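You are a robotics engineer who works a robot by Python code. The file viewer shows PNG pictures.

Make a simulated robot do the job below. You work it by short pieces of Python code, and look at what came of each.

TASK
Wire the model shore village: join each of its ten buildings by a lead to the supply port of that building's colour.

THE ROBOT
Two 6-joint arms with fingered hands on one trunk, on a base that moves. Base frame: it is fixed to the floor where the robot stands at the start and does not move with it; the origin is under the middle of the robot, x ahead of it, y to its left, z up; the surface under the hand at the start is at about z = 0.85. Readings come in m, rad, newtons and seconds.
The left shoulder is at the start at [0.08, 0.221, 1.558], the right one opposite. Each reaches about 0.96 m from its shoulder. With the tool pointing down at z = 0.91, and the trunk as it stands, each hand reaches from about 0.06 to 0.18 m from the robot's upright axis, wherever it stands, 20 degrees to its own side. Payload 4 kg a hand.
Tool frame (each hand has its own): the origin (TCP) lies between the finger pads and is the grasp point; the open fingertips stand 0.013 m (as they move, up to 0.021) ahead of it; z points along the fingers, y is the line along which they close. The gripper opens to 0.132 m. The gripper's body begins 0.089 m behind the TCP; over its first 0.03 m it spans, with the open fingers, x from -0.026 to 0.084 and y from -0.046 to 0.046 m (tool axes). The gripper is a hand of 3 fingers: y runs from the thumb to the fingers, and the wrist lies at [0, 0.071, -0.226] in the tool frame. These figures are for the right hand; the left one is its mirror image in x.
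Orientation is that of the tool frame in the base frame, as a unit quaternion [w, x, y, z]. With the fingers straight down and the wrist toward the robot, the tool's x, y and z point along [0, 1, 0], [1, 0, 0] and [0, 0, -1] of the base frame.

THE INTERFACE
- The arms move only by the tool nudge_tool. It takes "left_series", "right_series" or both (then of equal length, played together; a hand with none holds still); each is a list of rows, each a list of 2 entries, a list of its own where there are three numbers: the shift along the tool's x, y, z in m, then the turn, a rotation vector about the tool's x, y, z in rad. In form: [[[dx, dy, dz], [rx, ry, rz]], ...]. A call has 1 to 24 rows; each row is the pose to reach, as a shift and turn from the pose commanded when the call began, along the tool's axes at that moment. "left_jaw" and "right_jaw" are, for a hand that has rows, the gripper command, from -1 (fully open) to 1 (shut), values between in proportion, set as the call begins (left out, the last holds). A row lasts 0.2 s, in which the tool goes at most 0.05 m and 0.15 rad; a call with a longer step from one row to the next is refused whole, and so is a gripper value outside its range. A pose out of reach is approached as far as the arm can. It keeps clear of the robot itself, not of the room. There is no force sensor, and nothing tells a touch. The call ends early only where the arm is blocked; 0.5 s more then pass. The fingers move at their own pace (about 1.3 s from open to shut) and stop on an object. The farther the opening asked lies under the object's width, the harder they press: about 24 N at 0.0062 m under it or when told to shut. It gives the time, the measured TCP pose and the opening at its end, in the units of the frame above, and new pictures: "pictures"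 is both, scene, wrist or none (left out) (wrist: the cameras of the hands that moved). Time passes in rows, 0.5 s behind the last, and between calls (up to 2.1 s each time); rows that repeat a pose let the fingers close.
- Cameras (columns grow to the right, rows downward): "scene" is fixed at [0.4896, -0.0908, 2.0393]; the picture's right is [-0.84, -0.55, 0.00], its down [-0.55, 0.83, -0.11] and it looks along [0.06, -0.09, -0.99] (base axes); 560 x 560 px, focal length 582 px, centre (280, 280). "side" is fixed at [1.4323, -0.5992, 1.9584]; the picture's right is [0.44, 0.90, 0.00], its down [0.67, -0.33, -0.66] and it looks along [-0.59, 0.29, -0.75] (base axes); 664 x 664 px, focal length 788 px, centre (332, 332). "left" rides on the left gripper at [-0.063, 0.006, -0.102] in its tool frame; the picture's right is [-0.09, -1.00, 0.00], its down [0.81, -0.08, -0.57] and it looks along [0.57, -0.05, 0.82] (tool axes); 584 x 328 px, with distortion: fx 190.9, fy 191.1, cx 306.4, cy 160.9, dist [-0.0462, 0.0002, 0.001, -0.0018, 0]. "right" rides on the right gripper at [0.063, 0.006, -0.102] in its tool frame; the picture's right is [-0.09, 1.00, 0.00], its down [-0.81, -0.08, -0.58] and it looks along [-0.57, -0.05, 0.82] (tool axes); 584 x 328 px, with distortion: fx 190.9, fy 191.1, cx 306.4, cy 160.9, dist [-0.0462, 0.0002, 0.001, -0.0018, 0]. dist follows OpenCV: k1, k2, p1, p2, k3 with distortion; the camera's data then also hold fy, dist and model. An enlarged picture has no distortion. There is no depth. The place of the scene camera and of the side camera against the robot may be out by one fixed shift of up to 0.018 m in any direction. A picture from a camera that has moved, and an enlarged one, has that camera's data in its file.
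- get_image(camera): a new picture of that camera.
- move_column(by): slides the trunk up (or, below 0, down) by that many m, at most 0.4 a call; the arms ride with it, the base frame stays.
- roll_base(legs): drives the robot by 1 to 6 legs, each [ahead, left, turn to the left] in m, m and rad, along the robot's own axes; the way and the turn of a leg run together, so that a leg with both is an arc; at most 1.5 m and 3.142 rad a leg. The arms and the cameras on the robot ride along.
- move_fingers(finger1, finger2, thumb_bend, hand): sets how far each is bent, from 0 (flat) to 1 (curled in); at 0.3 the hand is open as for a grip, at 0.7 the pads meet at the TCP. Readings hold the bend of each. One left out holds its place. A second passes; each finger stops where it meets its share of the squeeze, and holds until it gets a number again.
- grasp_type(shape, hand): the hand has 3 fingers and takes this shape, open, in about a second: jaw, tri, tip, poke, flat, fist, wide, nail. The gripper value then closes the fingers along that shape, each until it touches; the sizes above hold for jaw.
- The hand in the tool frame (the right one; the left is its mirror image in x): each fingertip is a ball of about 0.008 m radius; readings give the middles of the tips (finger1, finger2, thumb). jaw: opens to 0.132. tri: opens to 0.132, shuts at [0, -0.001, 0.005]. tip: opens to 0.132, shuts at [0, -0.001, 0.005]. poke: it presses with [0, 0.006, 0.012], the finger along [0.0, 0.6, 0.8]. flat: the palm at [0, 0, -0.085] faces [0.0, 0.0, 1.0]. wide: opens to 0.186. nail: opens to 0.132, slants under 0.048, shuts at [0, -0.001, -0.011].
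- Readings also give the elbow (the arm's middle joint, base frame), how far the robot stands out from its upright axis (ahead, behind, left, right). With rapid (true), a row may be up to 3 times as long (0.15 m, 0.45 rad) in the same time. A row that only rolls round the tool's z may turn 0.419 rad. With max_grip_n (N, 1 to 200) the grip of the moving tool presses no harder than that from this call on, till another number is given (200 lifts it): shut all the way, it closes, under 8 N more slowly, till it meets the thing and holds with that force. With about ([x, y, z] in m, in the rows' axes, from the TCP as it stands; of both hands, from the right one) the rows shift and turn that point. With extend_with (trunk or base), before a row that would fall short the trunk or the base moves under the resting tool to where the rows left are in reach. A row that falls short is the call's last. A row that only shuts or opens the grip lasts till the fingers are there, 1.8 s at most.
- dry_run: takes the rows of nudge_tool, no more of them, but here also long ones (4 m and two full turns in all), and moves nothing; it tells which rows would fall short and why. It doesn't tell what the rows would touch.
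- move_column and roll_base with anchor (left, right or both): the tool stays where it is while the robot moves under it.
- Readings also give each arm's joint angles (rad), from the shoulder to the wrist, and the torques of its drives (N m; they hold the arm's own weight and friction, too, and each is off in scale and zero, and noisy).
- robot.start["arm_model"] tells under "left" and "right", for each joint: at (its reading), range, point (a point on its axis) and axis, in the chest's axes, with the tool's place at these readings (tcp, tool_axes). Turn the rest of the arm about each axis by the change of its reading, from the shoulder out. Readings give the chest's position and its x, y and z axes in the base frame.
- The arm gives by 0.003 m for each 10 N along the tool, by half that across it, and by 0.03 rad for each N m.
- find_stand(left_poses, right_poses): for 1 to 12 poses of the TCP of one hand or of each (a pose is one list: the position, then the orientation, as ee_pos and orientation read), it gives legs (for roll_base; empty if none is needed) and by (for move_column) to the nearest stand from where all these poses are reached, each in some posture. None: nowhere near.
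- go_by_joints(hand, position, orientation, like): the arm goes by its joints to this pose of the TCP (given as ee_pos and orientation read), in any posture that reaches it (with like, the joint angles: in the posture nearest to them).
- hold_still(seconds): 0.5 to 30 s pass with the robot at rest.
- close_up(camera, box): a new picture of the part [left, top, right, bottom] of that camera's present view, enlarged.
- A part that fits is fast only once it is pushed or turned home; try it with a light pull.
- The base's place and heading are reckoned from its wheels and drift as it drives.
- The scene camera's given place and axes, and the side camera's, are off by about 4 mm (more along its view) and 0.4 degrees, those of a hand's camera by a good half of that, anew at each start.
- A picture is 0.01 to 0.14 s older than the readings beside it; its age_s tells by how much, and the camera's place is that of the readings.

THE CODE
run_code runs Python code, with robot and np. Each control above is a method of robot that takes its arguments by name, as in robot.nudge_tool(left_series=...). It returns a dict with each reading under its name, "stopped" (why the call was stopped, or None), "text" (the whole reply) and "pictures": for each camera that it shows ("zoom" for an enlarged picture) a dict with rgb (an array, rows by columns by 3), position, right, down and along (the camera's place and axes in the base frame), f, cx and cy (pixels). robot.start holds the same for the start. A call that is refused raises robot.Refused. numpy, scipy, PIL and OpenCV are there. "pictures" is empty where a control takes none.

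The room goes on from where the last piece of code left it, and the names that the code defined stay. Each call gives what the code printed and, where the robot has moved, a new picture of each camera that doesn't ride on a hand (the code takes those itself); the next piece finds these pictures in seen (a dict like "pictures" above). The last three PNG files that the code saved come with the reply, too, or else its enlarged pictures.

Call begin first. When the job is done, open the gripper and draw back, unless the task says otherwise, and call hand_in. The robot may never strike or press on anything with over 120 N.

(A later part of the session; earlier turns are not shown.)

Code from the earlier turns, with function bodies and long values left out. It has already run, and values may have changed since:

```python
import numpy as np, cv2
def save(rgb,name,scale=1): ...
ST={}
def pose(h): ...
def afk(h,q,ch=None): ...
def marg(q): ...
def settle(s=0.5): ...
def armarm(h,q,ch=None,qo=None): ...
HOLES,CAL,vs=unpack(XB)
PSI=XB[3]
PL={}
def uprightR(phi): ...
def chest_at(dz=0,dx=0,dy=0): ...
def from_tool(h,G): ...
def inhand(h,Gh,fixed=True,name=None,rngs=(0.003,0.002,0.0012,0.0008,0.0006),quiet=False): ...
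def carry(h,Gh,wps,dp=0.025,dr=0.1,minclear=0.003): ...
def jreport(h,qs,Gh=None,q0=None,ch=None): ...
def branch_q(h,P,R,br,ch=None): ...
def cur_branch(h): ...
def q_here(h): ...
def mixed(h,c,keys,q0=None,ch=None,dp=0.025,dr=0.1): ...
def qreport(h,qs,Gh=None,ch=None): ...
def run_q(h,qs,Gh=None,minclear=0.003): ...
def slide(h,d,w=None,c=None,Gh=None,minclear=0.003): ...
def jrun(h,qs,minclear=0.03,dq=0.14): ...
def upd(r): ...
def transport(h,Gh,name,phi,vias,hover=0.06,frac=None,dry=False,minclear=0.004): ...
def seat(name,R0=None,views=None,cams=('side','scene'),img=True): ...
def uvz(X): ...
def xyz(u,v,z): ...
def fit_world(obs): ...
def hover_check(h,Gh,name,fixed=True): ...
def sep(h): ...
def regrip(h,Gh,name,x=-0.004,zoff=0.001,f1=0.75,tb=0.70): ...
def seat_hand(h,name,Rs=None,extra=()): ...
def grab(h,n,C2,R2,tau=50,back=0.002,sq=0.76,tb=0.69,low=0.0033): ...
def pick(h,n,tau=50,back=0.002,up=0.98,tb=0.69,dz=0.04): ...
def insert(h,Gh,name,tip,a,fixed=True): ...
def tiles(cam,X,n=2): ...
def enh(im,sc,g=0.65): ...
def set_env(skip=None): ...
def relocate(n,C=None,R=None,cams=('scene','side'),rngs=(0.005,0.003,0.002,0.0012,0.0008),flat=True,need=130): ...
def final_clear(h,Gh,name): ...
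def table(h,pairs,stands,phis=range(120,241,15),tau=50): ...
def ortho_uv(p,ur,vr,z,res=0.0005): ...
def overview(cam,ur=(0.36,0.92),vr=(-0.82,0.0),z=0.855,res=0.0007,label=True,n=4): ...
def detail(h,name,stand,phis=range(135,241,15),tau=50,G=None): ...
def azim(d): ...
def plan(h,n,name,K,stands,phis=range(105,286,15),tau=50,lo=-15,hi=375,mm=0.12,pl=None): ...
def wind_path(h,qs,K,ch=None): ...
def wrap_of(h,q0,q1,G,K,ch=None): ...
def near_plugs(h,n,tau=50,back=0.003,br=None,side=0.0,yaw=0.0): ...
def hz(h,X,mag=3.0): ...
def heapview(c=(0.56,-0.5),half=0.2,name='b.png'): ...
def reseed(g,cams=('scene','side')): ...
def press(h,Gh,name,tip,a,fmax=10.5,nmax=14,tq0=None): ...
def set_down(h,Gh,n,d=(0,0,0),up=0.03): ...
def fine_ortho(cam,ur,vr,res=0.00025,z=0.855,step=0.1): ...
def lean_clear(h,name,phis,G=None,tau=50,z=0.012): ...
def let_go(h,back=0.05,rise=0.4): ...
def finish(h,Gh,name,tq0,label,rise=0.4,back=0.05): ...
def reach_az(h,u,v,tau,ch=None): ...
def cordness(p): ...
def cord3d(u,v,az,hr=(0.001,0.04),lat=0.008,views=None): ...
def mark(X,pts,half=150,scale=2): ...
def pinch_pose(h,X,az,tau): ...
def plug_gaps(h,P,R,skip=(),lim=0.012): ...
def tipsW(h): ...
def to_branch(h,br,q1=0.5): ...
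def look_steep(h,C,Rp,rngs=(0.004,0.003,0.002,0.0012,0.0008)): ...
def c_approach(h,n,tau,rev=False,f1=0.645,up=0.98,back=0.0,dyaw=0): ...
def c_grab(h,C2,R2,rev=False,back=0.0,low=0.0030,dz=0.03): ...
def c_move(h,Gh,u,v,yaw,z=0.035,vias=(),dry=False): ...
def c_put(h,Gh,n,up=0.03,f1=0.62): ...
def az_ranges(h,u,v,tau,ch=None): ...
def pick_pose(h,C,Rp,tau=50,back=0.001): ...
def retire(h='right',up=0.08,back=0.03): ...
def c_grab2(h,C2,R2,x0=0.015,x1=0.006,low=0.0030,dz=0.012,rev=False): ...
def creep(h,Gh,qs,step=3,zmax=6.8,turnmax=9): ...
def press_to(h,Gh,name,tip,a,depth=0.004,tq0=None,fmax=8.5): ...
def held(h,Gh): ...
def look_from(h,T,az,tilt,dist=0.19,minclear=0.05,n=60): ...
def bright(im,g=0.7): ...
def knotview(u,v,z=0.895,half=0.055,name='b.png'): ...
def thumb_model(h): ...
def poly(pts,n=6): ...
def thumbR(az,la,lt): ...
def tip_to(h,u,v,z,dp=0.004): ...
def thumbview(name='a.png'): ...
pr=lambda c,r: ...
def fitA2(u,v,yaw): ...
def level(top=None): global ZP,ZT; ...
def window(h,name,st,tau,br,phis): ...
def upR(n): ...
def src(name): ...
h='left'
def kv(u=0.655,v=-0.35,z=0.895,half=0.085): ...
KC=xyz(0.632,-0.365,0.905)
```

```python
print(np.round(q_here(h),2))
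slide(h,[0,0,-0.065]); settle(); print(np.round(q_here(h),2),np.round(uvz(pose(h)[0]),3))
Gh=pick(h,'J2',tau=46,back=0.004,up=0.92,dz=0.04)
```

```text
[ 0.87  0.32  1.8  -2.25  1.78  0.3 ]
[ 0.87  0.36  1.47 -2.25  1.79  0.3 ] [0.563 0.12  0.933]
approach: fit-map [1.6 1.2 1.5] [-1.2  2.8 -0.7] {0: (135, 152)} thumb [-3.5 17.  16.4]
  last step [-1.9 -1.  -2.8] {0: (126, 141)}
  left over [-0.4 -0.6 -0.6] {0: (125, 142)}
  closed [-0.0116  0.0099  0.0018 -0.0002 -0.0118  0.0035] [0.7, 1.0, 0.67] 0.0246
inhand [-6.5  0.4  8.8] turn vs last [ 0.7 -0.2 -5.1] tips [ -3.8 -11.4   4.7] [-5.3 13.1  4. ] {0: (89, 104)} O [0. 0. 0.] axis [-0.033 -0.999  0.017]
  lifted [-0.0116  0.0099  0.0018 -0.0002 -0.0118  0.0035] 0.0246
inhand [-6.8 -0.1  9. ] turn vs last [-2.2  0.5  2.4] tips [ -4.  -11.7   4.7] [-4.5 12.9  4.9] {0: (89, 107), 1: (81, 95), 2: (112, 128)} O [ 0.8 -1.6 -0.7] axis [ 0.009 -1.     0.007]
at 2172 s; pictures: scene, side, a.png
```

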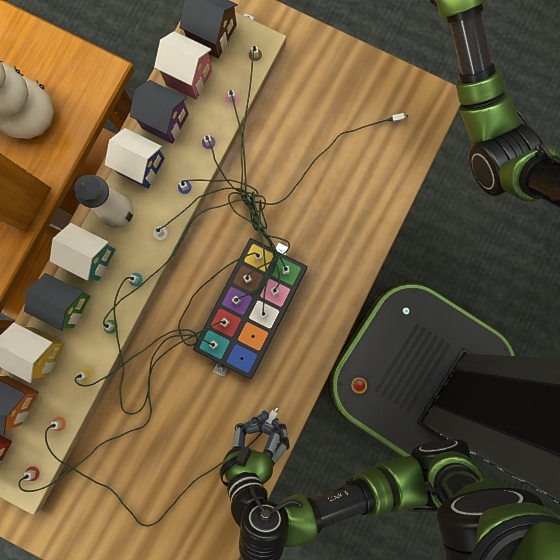

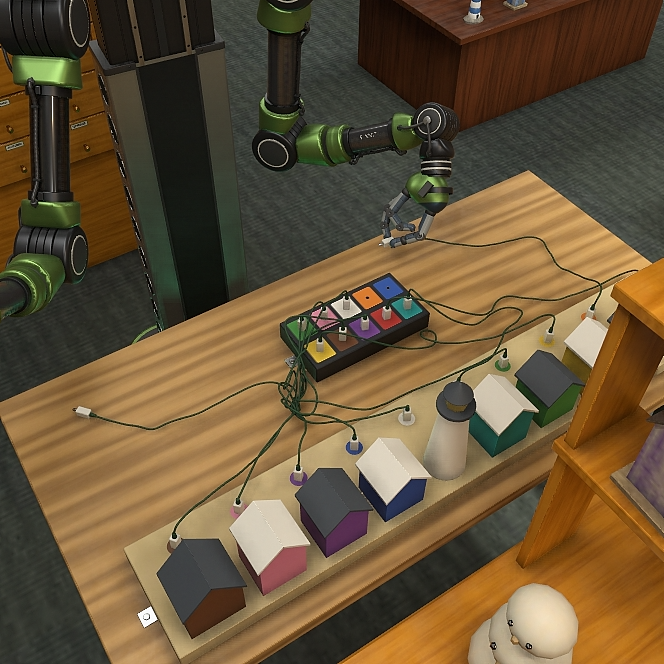

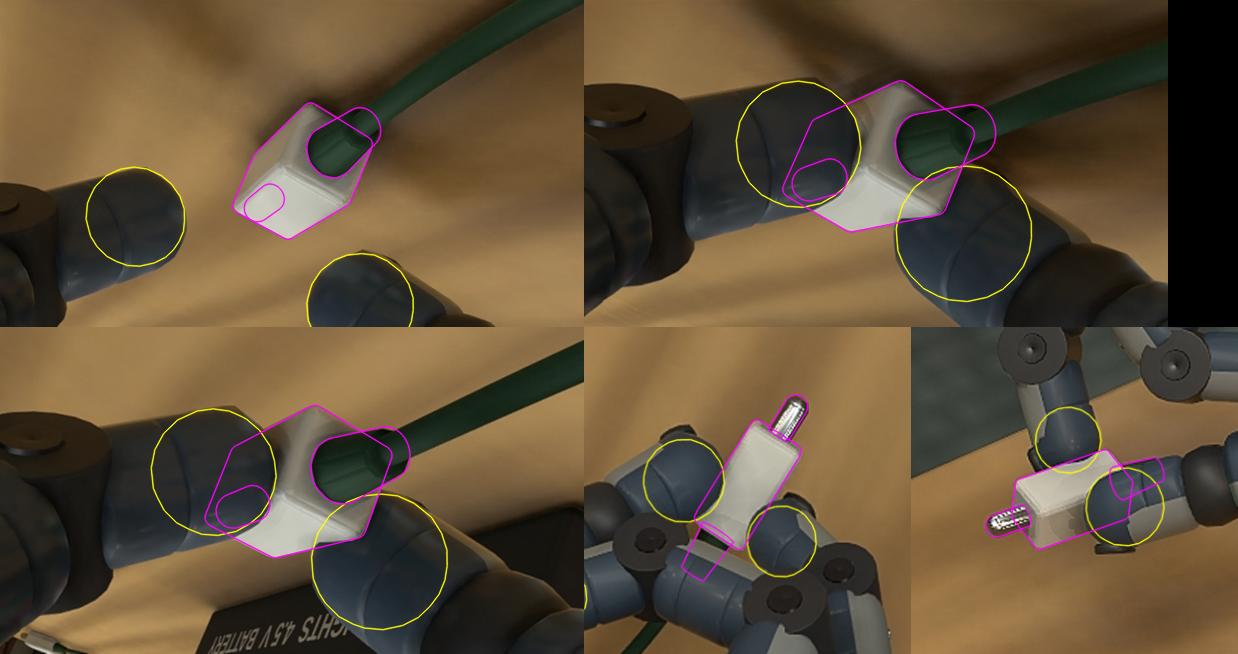

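```python
phi=142; name='p_orange'; KJ=xyz(0.58,0.16,0.86)
qs=transport(h,Gh,name,phi,[(0.52,0.02,0.94),(0.62,0.02,1.0),(0.68,-0.04,1.02),(0.665,-0.115,1.015),(0.59,-0.135,1.0),(0.545,-0.128,0.975)],frac=[0.05,0.3,0.6,0.85,1.0,1.0],hover=0.055,dry=True)
W=np.round(wind_path(h,qs,KJ,None))
for k in list(range(0,len(qs),4))+[len(qs)-1]:
    P,R=afk(h,qs[k])[:2]; X=P+R@Gh[0]; print(k,np.round(uvz(X),3),np.round(qs[k],2),W[k],np.round((R@Gh[1])[:,0],2))
print(len(qs))
```

```text
transport True {'n': 39, 'margin': 0.205, 'clear': (0.0363, 'p_white', 0), 'plug': 0.0325, 'armarm': 0.358, 'minq5': 1.67} [ 0.42 -0.17  2.17 -1.8   1.8  -1.85]
0 [0.452 0.001 0.905] [ 0.76 -0.16  2.2  -2.44  1.67  0.21] 23.0 [-0.04 -1.   -0.03]
4 [0.52 0.02 0.94] [ 0.67  0.04  2.12 -2.41  1.68  0.13] 0.0 [-0.18 -0.97 -0.15]
8 [0.564 0.02  0.967] [ 0.6   0.16  2.07 -2.34  1.69 -0.11] -29.0 [-0.4  -0.85 -0.34]
12 [0.609 0.02  0.993] [ 0.54  0.28  2.01 -2.27  1.7  -0.34] -60.0 [-0.52 -0.68 -0.52]
16 [0.64  0.    1.007] [ 0.48  0.33  1.97 -2.18  1.72 -0.6 ] -88.0 [-0.57 -0.46 -0.68]
20 [ 0.667 -0.027  1.016] [ 0.42  0.36  1.93 -2.1   1.74 -0.88] -112.0 [-0.52 -0.23 -0.82]
24 [ 0.676 -0.061  1.019] [ 0.37  0.33  1.94 -2.01  1.76 -1.17] -132.0 [-0.37 -0.06 -0.93]
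28 [ 0.667 -0.104  1.016] [ 0.33  0.26  1.97 -1.92  1.78 -1.47] -146.0 [-0.16  0.05 -0.99]
32 [ 0.609 -0.13   1.004] [ 0.35  0.05  2.12 -1.82  1.8  -1.78] -151.0 [ 0.08  0.06 -0.99]
36 [ 0.545 -0.128  0.975] [ 0.41 -0.15  2.23 -1.8   1.8  -1.85] -141.0 [ 0.07  0.03 -1.  ]
38 [ 0.538 -0.126  0.946] [ 0.42 -0.17  2.17 -1.8   1.8  -1.85] -136.0 [-0. -0. -1.]
39
at 2172 s; pictures: none, as the robot has not moved
```

```python
run_q(h,qs[:26],Gh); settle()
Gh,inf=inhand(h,Gh); save(inf['im'],'a.png')
heapview((0.62,0.0),0.22,'b.png')
```

```text
inhand [-6.9 -0.3  9.7] turn vs last [0.  1.  0.6] tips [ -4.7 -11.8   5.2] [-4.9 12.7  5.4] {0: (79, 86), 1: (77, 92), 2: (118, 128)} O [-1.   0.6 -0.2] axis [-0.306 -0.038 -0.951]
at 2179 s; pictures: scene, side, a.png, b.png
```

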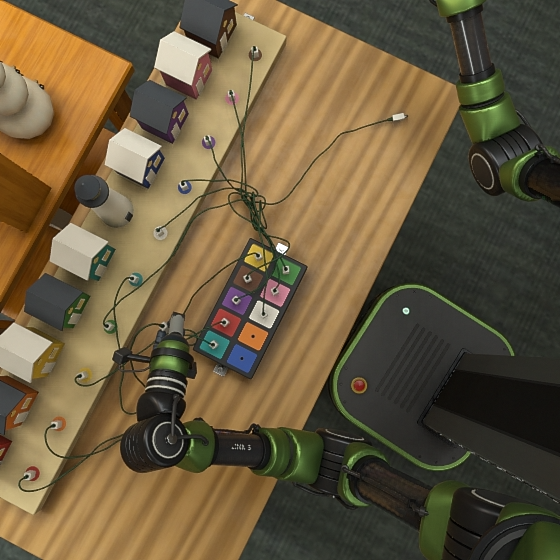

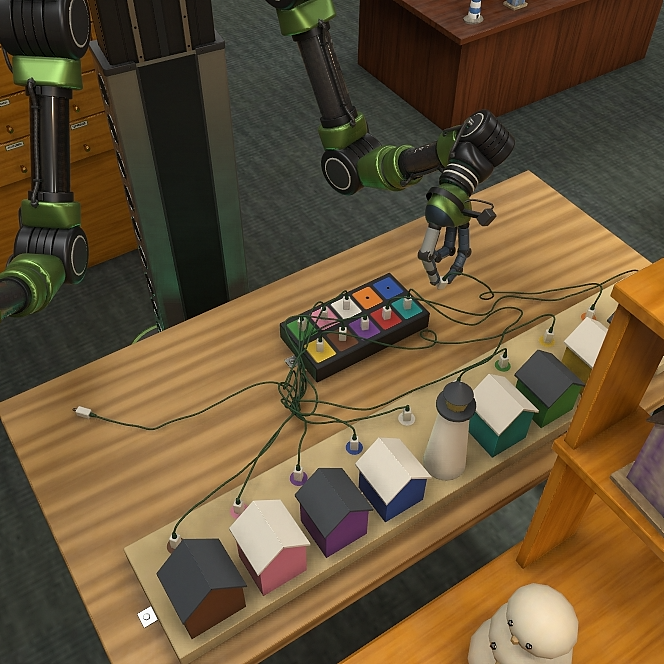

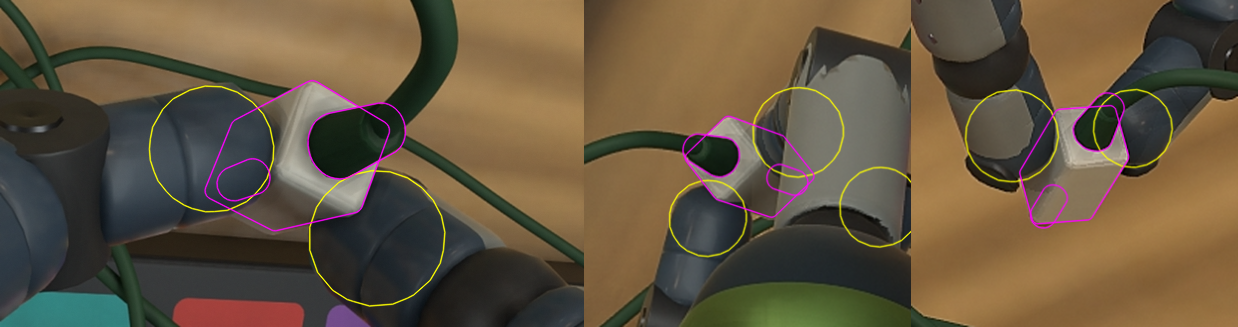

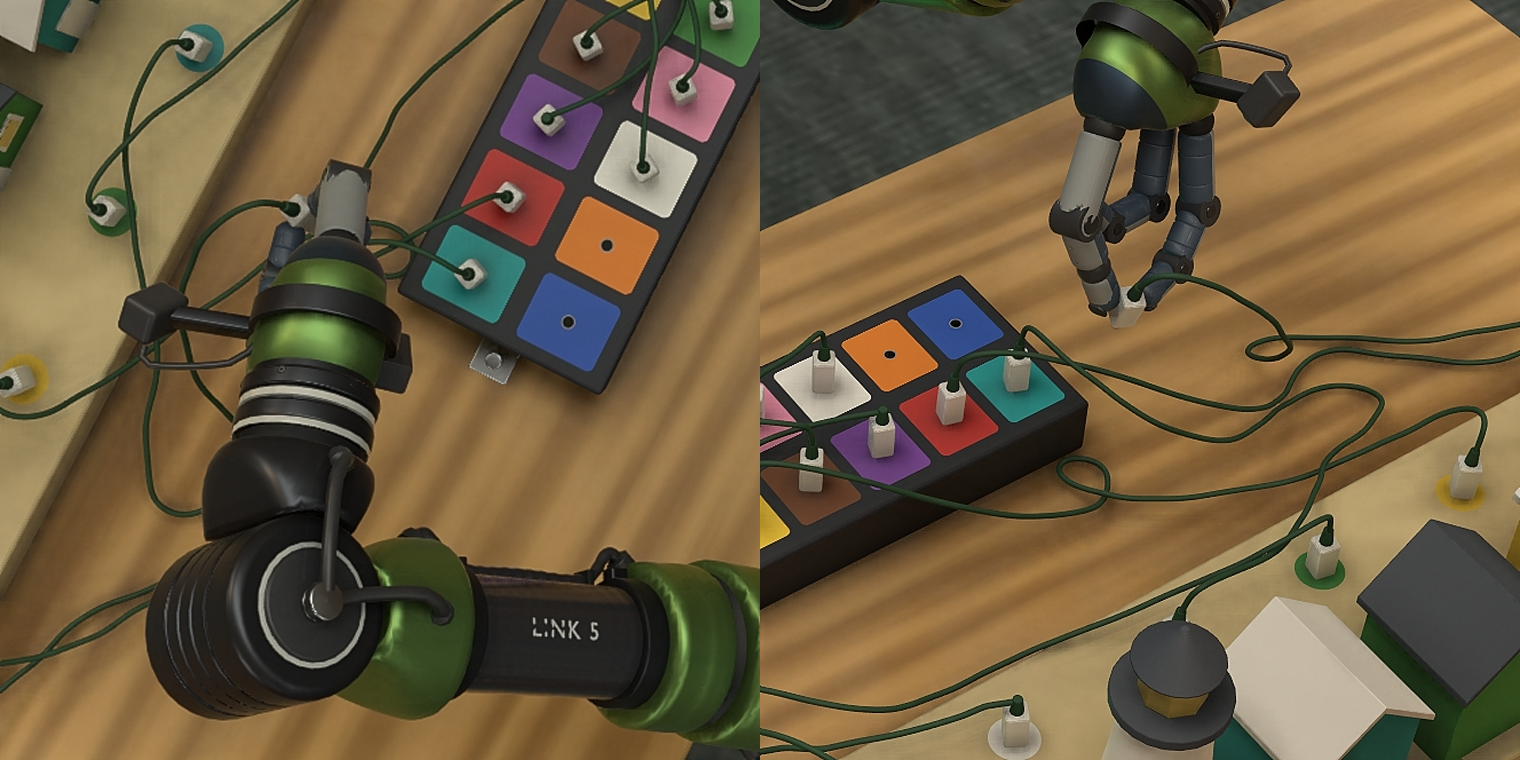

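```python
Gh=creep(h,Gh,qs[26:],step=4)
heapview((0.60,-0.04),0.18,'b.png')
```

```text
inhand [-6.8  0.   9.1] turn vs last [ 0.4 -1.8 -0.6] tips [ -4.1 -11.6   4.8] [-4.6 13.   4.9] {0: (89, 100)} O [0. 0. 0.] axis [-0.115  0.065 -0.991]
    at [ 0.666 -0.113  1.014] 0.0246
inhand [-6.9  0.5  7.3] turn vs last [ 3.2 -3.8 -0.3] tips [ -2.7 -10.8   4.2] [-3.3 13.8  3. ] {0: (55, 109)} O [0. 0. 0.] axis [ 0.078  0.104 -0.992]
    at [ 0.59  -0.133  1.   ] 0.0246
inhand [-6.9  0.1  8.7] turn vs last [-3.3  3.6  0.2] tips [ -3.8 -11.4   4.6] [-4.3 13.2  4.7] {0: (83, 102)} O [0. 0. 0.] axis [ 0.024  0.033 -0.999]
    at [ 0.542 -0.123  0.961] 0.0246
inhand [-6.6  0.   9.2] turn vs last [-0.8 -0.1  0.3] tips [ -4.3 -11.7   4.7] [-4.7 12.9  5.1] {0: (78, 95)} O [0. 0. 0.] axis [-0.017  0.006 -1.   ]
    at [ 0.537 -0.127  0.943] 0.0246
at 2186 s; pictures: scene, side, a.png, b.png
```

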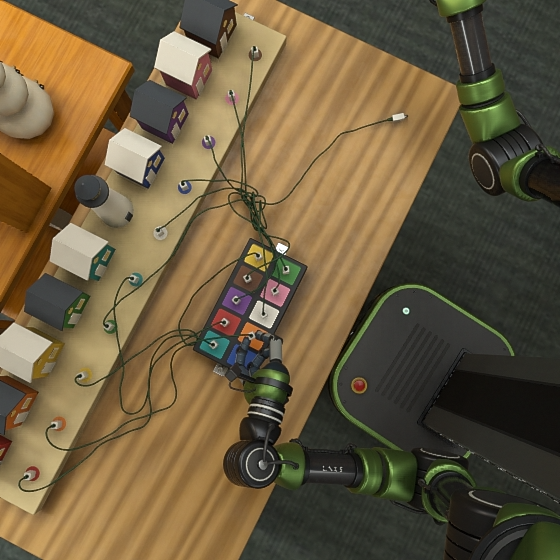

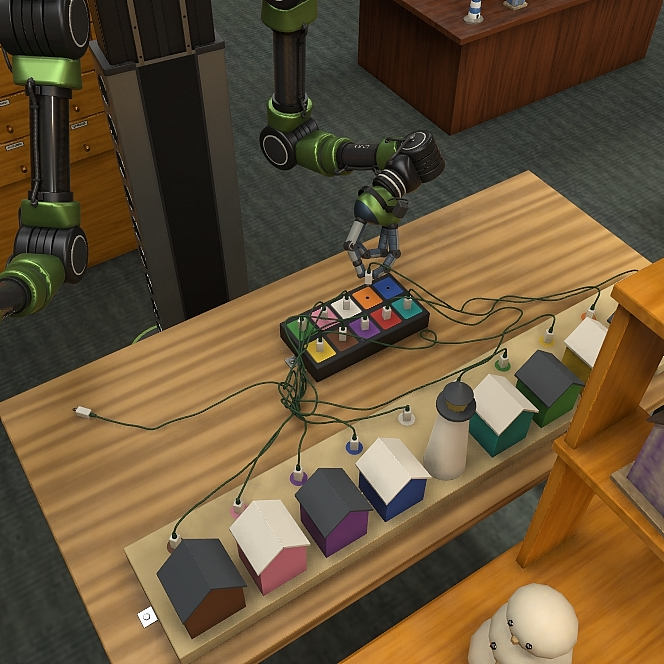

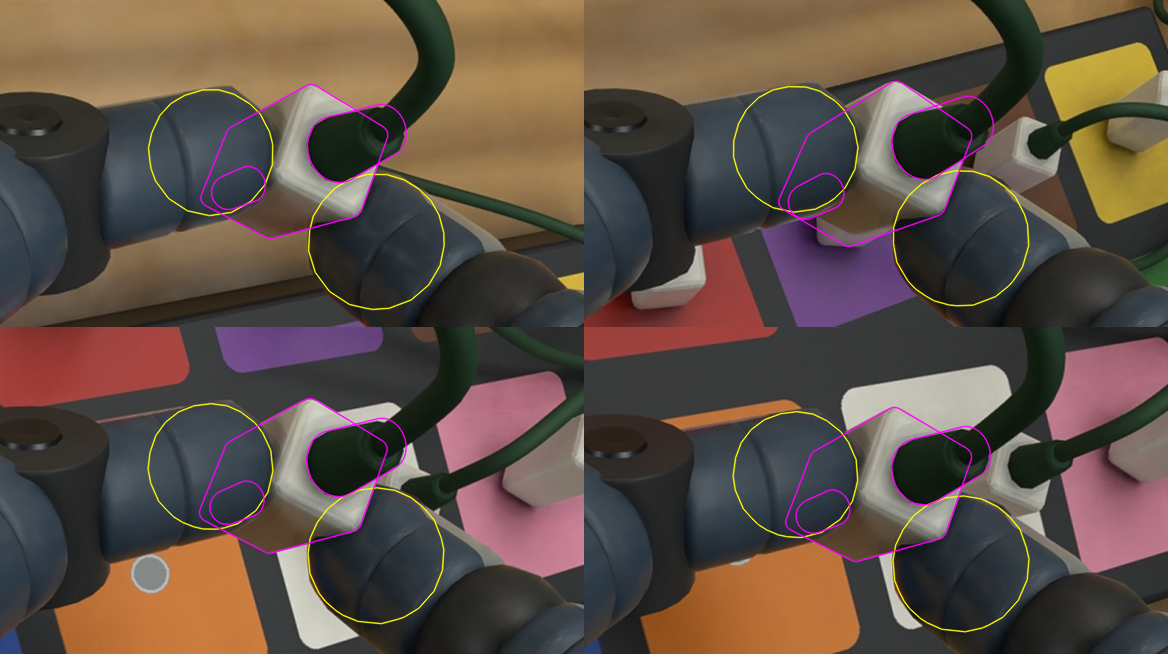

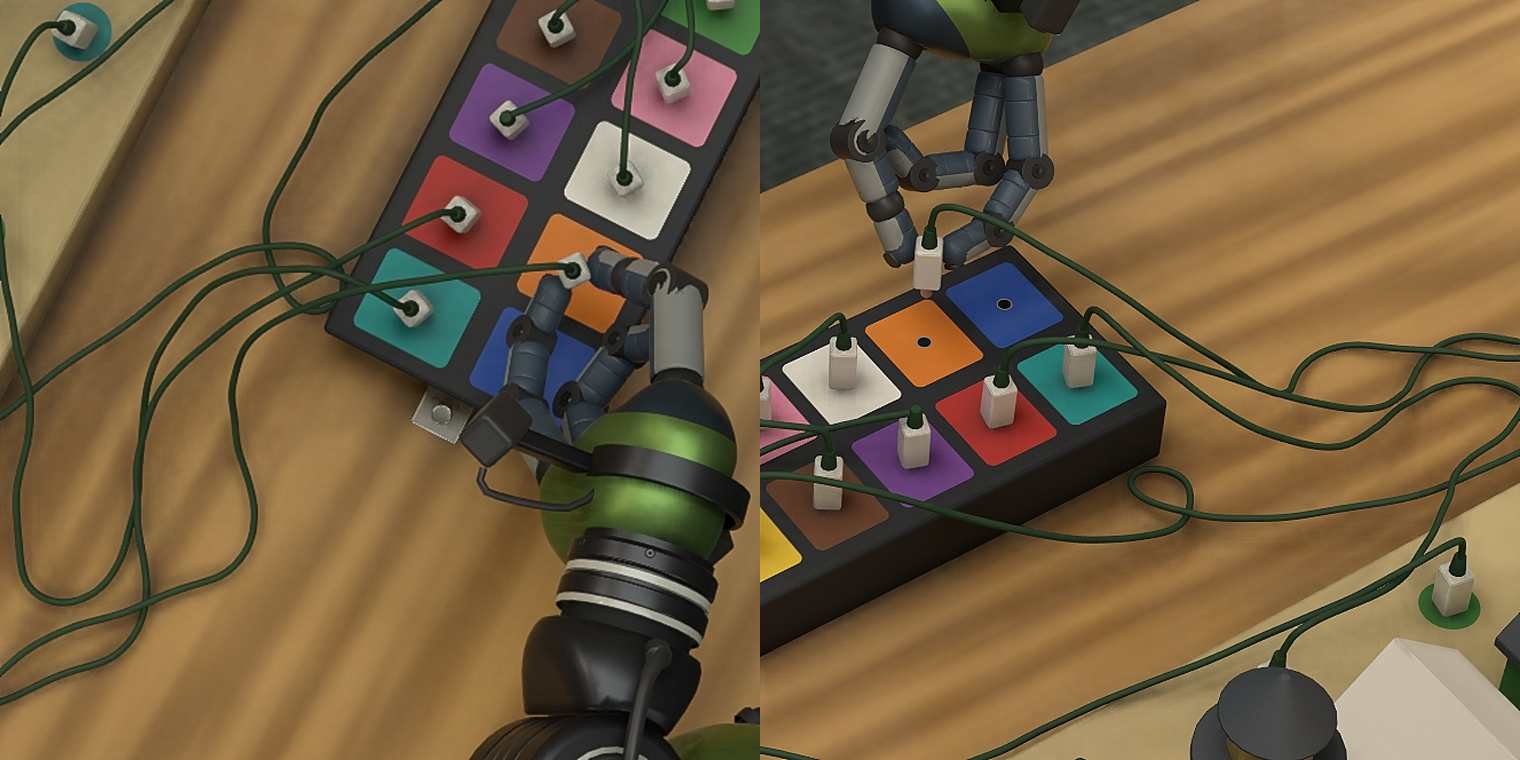

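```python
carry(h,Gh,[(HOLES[name]+[0,0,0.035],uprightR(np.radians(phi)+PSI))],dp=0.012); settle()
Gh,tip,a_=hover_check(h,Gh,name); print(np.round(tip*1000,1),np.round(a_,3))
print(final_clear(h,Gh,name))
```

```text
inhand [-7.1 -0.2  9.7] turn vs last [ 3.8  2.7 -0.1] tips [ -4.5 -11.4   5.9] [-4.9 13.2  4.7] {0: (57, 79), 1: (73, 102), 2: (134, 162)} O [ 0.6 -0.6 -0.1] axis [ 0.036 -0.024 -0.999]
pin tip mm [ 2.01 -1.59 14.88] tilt deg [-1.3 -2.2] reg [ 0.9 -0.6 -0.2  0.2 -2.9 -1. ] {'p_teal': 79, 'p_red': 79, 'p_blue': 37, 'p_orange': 81, 'p_white': 50, 'p_pink': 88, 'p_purple': 55, 'p_brown': 48, 'p_yellow': 45, 'p_green': 39} sd [0.04 0.04 0.07]
[ 2.  -1.6 14.9] [ 0.039 -0.024 -0.999]
final clearance {'box': (0.0039, 6), 'p_white': (0.0221, 1)} marg 0.23
0.0221
at 2187 s; pictures: scene, side, a.png
```

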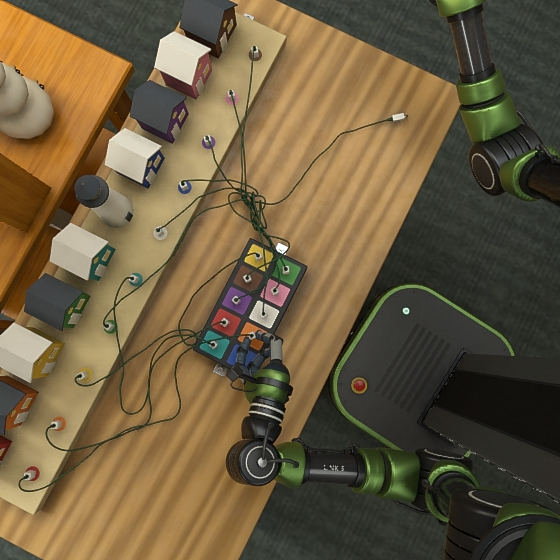

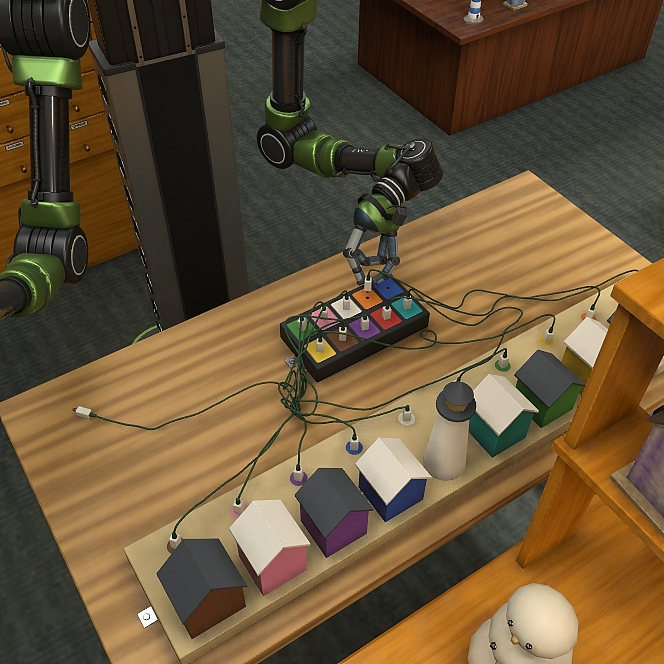

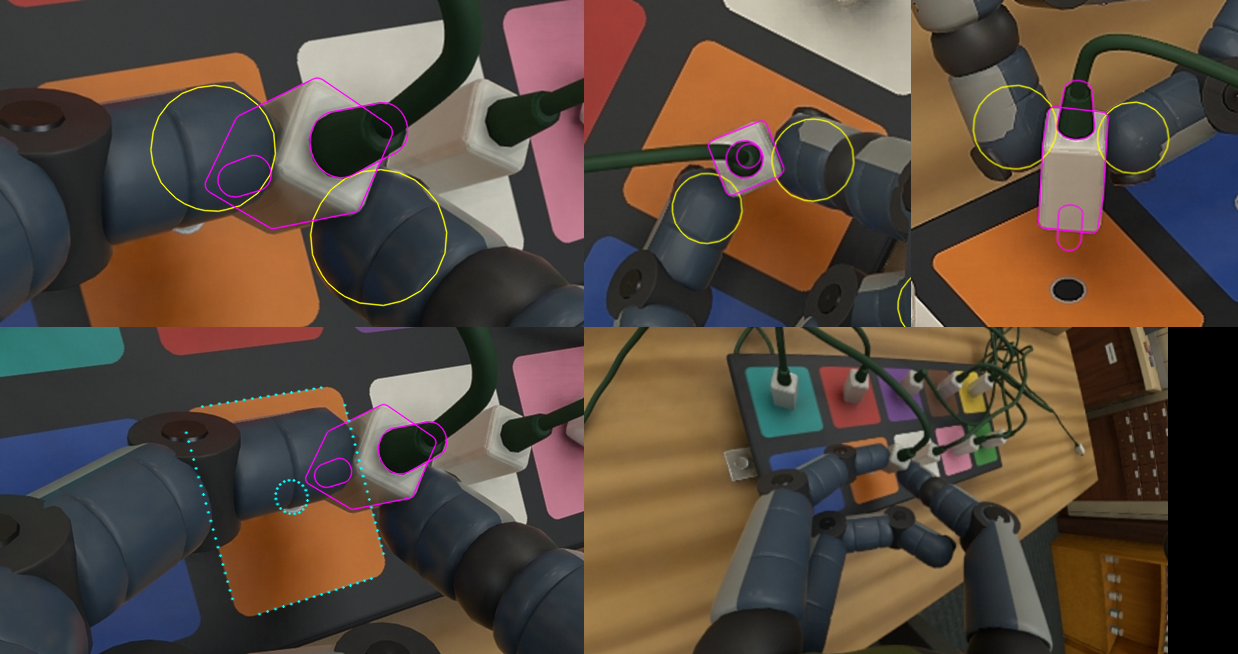

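```python
Gh,tip,a_,tq0,res=insert(h,Gh,name,tip,a_); print(res)
s_=seat(name,from_tool(h,Gh)[1])
```

```text
8mm tip [-0.29  0.21  7.43] tilt [-0.8  0.5] reg 580 fit 278 f [ -4.8 -11.6   5.8] th [-5.3 12.9  4.8]
  2mm tip [-0.5  -0.73  1.66] tilt [-0.9 -0.6] reg 566 fit 80 f [ -5.  -12.    5.2] th [-5.1 12.6  5.5]
  2mm tip [-0.97  1.18  2.68] tilt [-2.   1.1] reg 573 fit 74 f [ -4.1 -11.5   4.9] th [-4.5 13.   4.8]
  2mm tip [ 1.65 -1.24  0.5 ] tilt [ 1.5 -1.8] reg 555 fit 80 f [ -5.2 -12.1   5.2] th [-5.3 12.5  5.9]
  2mm tip [-0.39  0.45  2.47] tilt [-0.1  0.1] reg 570 fit 80 f [ -5.  -12.    5.2] th [-5.1 12.6  5.6]
   0 F [-0.3  0.8  0.8] tip [-0.78  2.1   0.54] tilt [-1.4  2.1] reg 558 fit 77 f [ -4.  -11.5   4.8] th [-4.5 13.   4.9] 0.0246
   1 F [0.2 1.6 2.4] tip [ 0.18  1.08 -0.98] tilt [1.  5.4] reg 564 fit 76 f [ -3.3 -11.9   4.6] th [-4.9 12.1  4.4] 0.0241
   2 F [1.4 2.1 3.5] tip [ 0.13  1.14 -2.12] tilt [0.9 6.7] reg 562 fit 78 f [ -2.9 -11.9   4.6] th [-4.9 12.1  4.2] 0.0241
   3 F [-1.1  2.1  6.7] tip [ 0.09  1.25 -3.36] tilt [1.2 5.1] reg 543 fit 78 f [ -2.9 -12.2   4.5] th [-4.  12.   4.1] 0.0242
   4 F [-0.5  1.9  8.5] tip [ 0.15  1.15 -4.4 ] tilt [2.1 3.7] reg 549 fit 78 f [ -2.7 -11.8   3.6] th [-3.3 11.7  4.1] 0.0235
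   5 F [-2.4  2.1 11.3] tip [ 0.02  1.14 -4.83] tilt [1.6 1.9] reg 549 fit 81 f [ -2.2 -11.5   3.5] th [-1.1 11.9  3.4] 0.0234
   6 F [-2.4  0.5  8. ] tip [ 0.12  1.11 -8.09] tilt [1.5 0.6] reg 513 fit 81 f [ -2.  -11.2   4.2] th [-0.5 11.8  3.4] 0.0231
   7 F [-2.4 -0.1  9.4] tip [ 0.06  1.11 -8.95] tilt [0.3 1.2] reg 522 fit 81 f [ -2.  -11.4   4.2] th [-0.4 11.6  3.4] 0.0231
   8 F [-0.1  0.6 12. ] tip [ 0.12  1.23 -8.83] tilt [0.5 1.2] reg 514 fit 78 f [ -0.9 -11.6   4.3] th [ 0.6 11.4  3.6] 0.0231
   -> home
home
p_orange centre height 12.42 lowest edge 0.37 tilt 0.5 xy [-0.  0.] {0: (128, 160), 1: (69, 115)}
at 2203 s; pictures: scene, side, a.png
```

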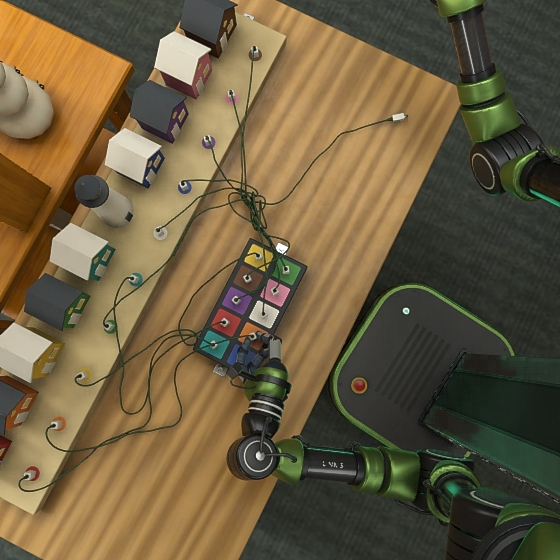

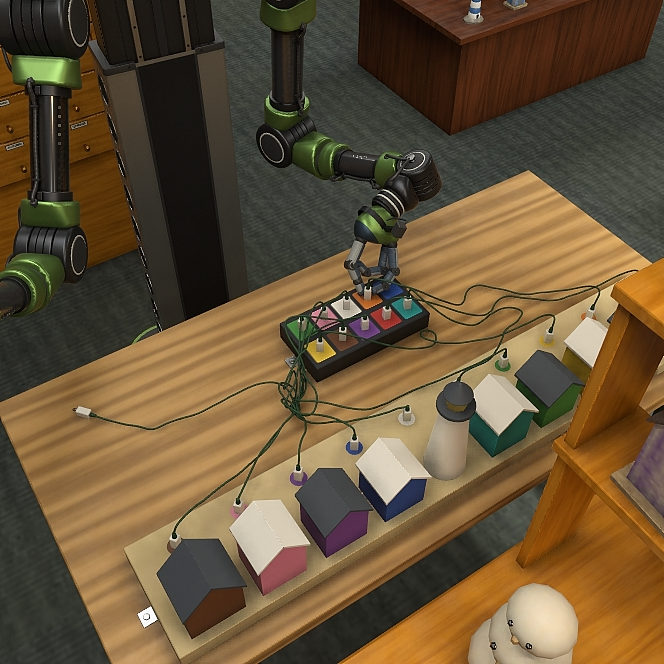

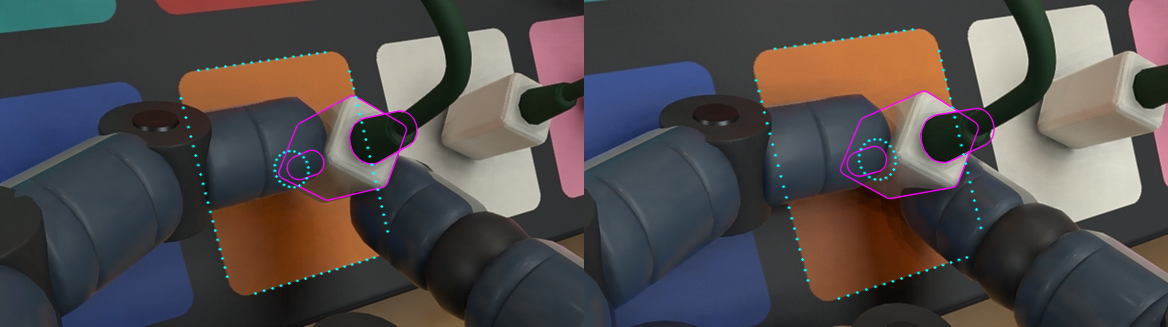

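```python
o=finish(h,Gh,name,tq0,'J2',rise=0.5)
slide(h,[0.0,0.02,0.035]); settle()
for n in ['p_orange','p_white','p_red','p_teal']: seat(n,upR(n),img=False)
heapview((0.57,-0.10),0.12,'b.png'); print(np.round(q_here(h),2),np.round(uvz(pose(h)[0]),3))
```

```text
unloaded [-3.3 -1.4 -2.3]
  pull [-3.5 -1.6 -3.3] tip [-0.45  0.6  -8.84] tilt [-3.5 -0.5] reg 528 fit 81 f [ -4.6 -11.3   4.4] th [-1.2 11.5  3.5]
  reg [ 0.4  0.3 -0.6] {'p_teal': 64, 'p_red': 77, 'p_purple': 66, 'p_brown': 60, 'p_blue': 78, 'p_orange': 123, 'p_white': 101, 'p_pink': 84, 'p_yellow': 42, 'p_green': 43}
p_orange centre height 13.29 lowest edge 0.91 tilt 3.0 xy [0.6 1.2] {0: (142, 166)}
p_orange centre height 12.72 lowest edge 0.35 tilt 3.1 xy [0.7 0.6] {0: (122, 158), 1: (73, 119)}
p_white centre height 12.67 lowest edge 0.31 tilt 3.1 xy [ 0.8 -0.2] {0: (101, 127), 1: (60, 96)}
p_red centre height 12.61 lowest edge 0.39 tilt 2.3 xy [0.3 0.4] {0: (136, 158), 1: (75, 122)}
p_teal centre height 12.38 lowest edge 0.32 tilt 0.5 xy [-0.  -0.1] {0: (114, 140), 1: (56, 97)}
[ 0.6  -0.25  2.29 -1.79  1.92 -1.94] [ 0.497 -0.071  0.961]
at 2216 s; pictures: scene, side, b.png
```

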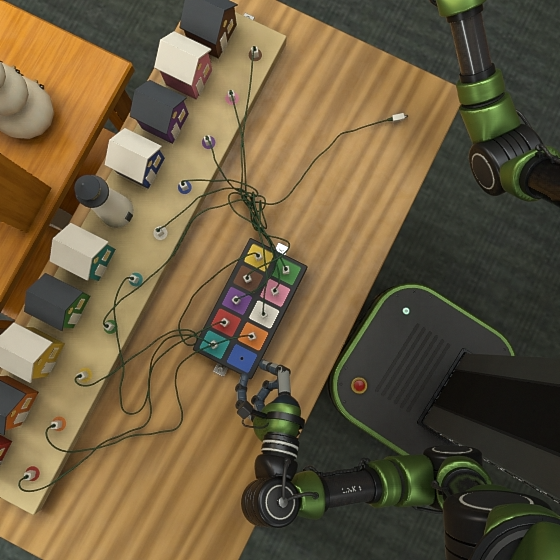

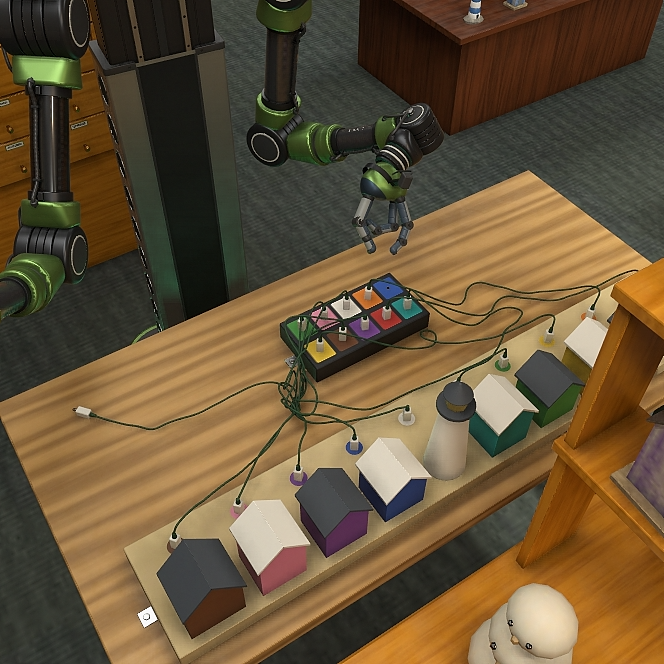

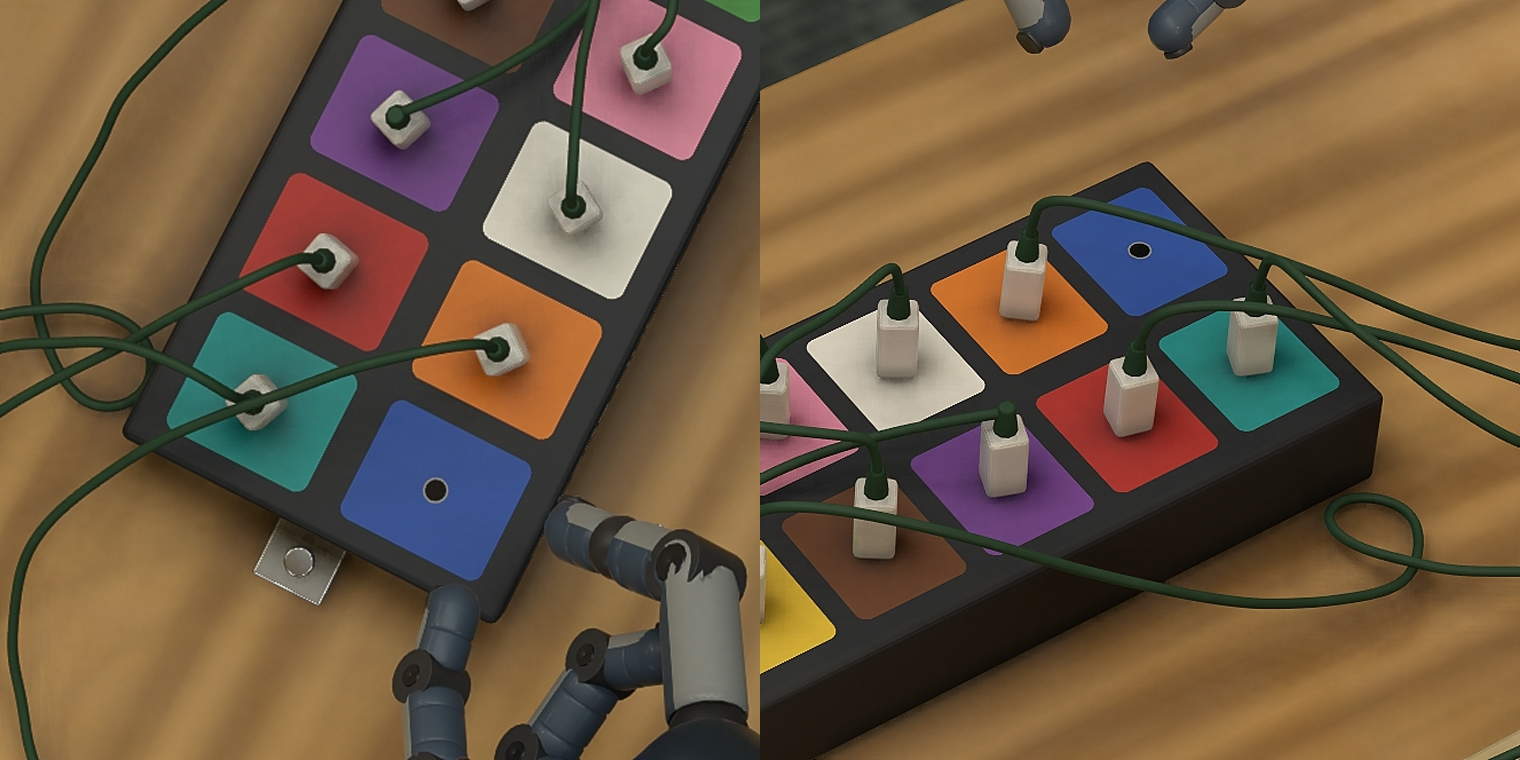

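```python
slide(h,[0.03,0.06,0.04]); slide(h,[0.05,0.04,0.06]); settle()
to_branch('left','A',q1=0.9); print(cur_branch(h),np.round(q_here(h),2),np.round(uvz(pose(h)[0]),3))
reseed({'C2':(0.4745,-0.670,-141)})
for dz in (-0.21,-0.23,-0.25,-0.27):
    ch=chest_at(dz,0.0786,-0.2394); q=branch_q(h,*pick_pose(h,*PL['C2'],46),'A',ch)
    print(dz,None if q is None else (np.round(q,2),round(marg(q),2),round(armarm(h,q),3)))
    plan(h,'C2','p_blue',KC,[(0.0786,-0.2394,dz)],phis=range(135,166,5),tau=46,lo=-175,hi=175)
print(np.round(q_here('right'),2))
```

```text
flip None [ 0.908  0.496  1.562 -1.272 -0.393 -1.025] [0.9, 0.5, 1.55, -1.3, -0.4, -1.0]
A [ 0.9   0.55  1.75  0.3  -1.71  0.  ] [0.693 0.411 1.128]
C2 uvz [ 0.4745 -0.6701  0.8568] yaw(uv) -141.3 pitch,roll [ 0.6 -0.9] {0: (182, 205), 1: (175, 196)}
-0.21 (array([-0.8 ,  0.82,  0.63,  0.49, -0.84, -2.64]), 0.18, np.float64(0.111))
== left C2 p_blue
    (0.0786, -0.2394, -0.21)  | A m0.18 145:101 150:103 155:105 160:107 165:109 | B m0.18 145:101 150:103 155:105 160:107 165:109
-0.23 (array([-0.8 ,  0.8 ,  0.73,  0.46, -0.91, -2.59]), 0.28, np.float64(0.107))
== left C2 p_blue
    (0.0786, -0.2394, -0.23)  | A m0.28 145:101 150:103 155:105 160:107 165:109 | B m0.18 145:101 150:103 155:105 160:107 165:109
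-0.25 (array([-0.8 ,  0.79,  0.81,  0.44, -0.98, -2.55]), 0.36, np.float64(0.103))
== left C2 p_blue
    (0.0786, -0.2394, -0.25)  | A m0.36 145:101 150:103 155:105 160:107 | B m0.16 145:101 150:103 155:105 160:107
-0.27 (array([-0.8 ,  0.79,  0.87,  0.42, -1.03, -2.52]), 0.42, np.float64(0.101))
== left C2 p_blue
    (0.0786, -0.2394, -0.27)  | A m0.42 145:101 150:103 155:105 | B m0.14 145:101 150:103 155:105
[0.54 0.5  1.63 2.39 0.77 0.09]
at 2232 s; pictures: scene, side, 5196_zoom.png, 5197_zoom.png, 5198_zoom.png
```

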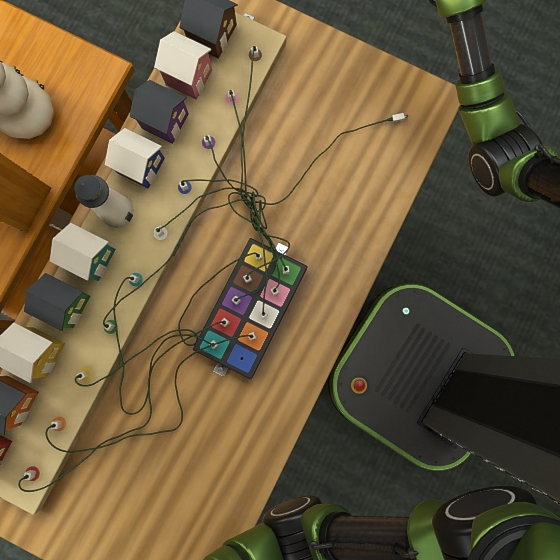

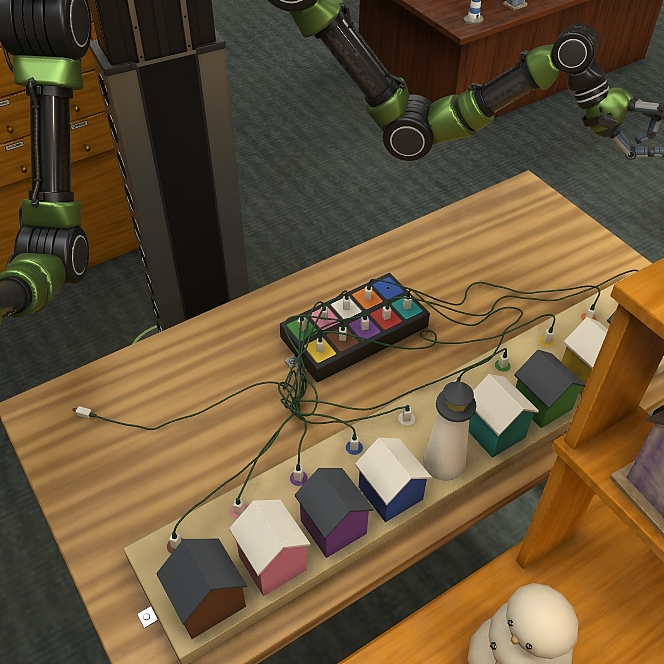

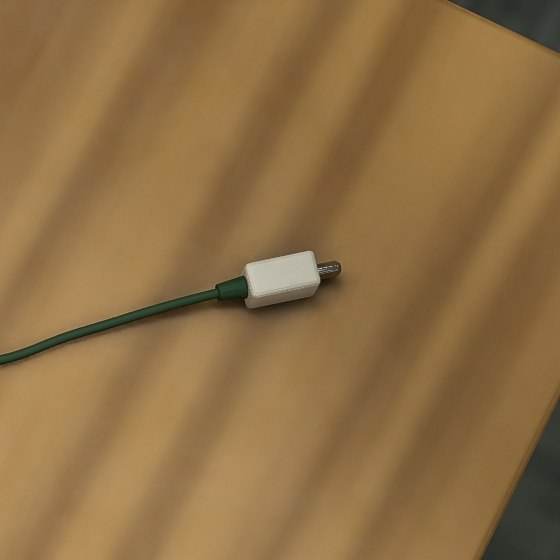

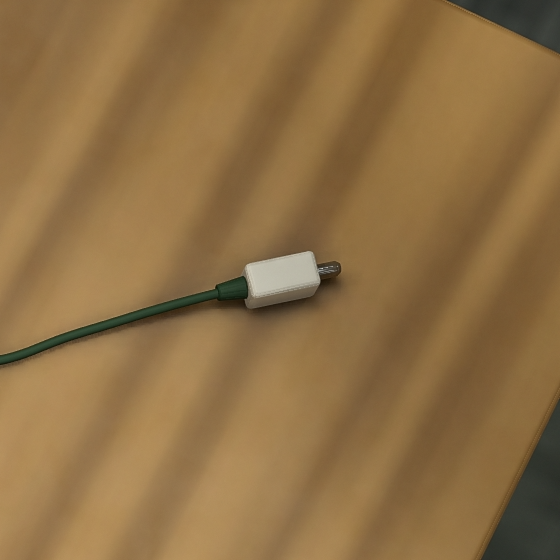

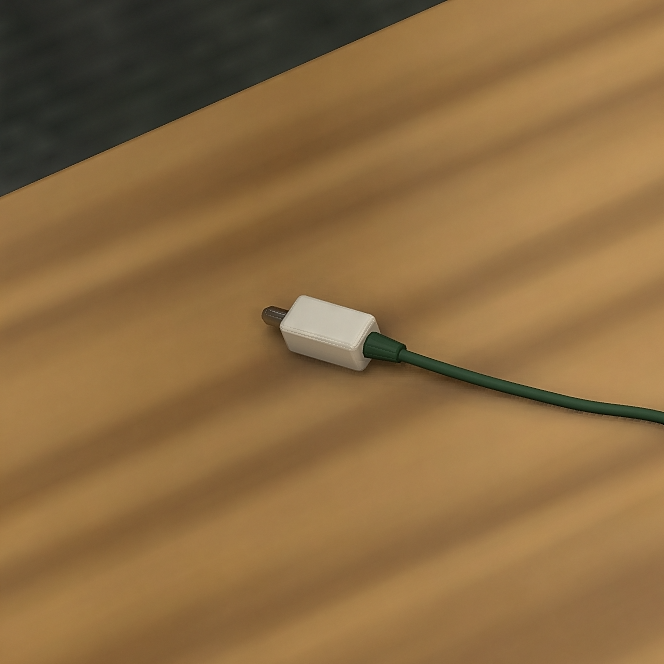

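```python
qr=q_here('right').copy(); qr[0]=0.38; print(jreport('right',[qr])); jrun('right',[qr])
w1=np.array([0.45,-0.95,-2.56]); w0=q_here(h)[3:]
qs,ok=mixed(h,np.zeros(3),[(xyz(0.67,0.15,1.08),None),(xyz(0.66,-0.25,1.08),w0+(w1-w0)*0.5),(xyz(0.56,-0.55,1.05),w1)])
print(ok,qreport(h,qs,None))
run_q(h,qs,None,0.03); settle()
upd(robot.move_column(by=-0.03)); settle(); print(ST['chest position'],np.round(uvz(pose(h)[0]),3))
```

```text
{'clear': (0.128, 'table', np.int64(18)), 'plug': (9.0,), 'armarm': 0.407, 'track': [[0.553, -1.01, 1.1], [0.553, -1.01, 1.1], [0.584, -0.985, 1.099], [0.584, -0.985, 1.099], [0.613, -0.957, 1.099], [0.613, -0.957, 1.099], [0.64, -0.928, 1.098]]}
True {'n': 46, 'margin': 0.258, 'clear': (0.0997, 'table', 18), 'plug': 9.0, 'armarm': 0.115, 'minq5': 0.95}
[0.0825, -0.2417, 1.3185] [ 0.558 -0.553  1.02 ]
at 2247 s; pictures: scene, side
```

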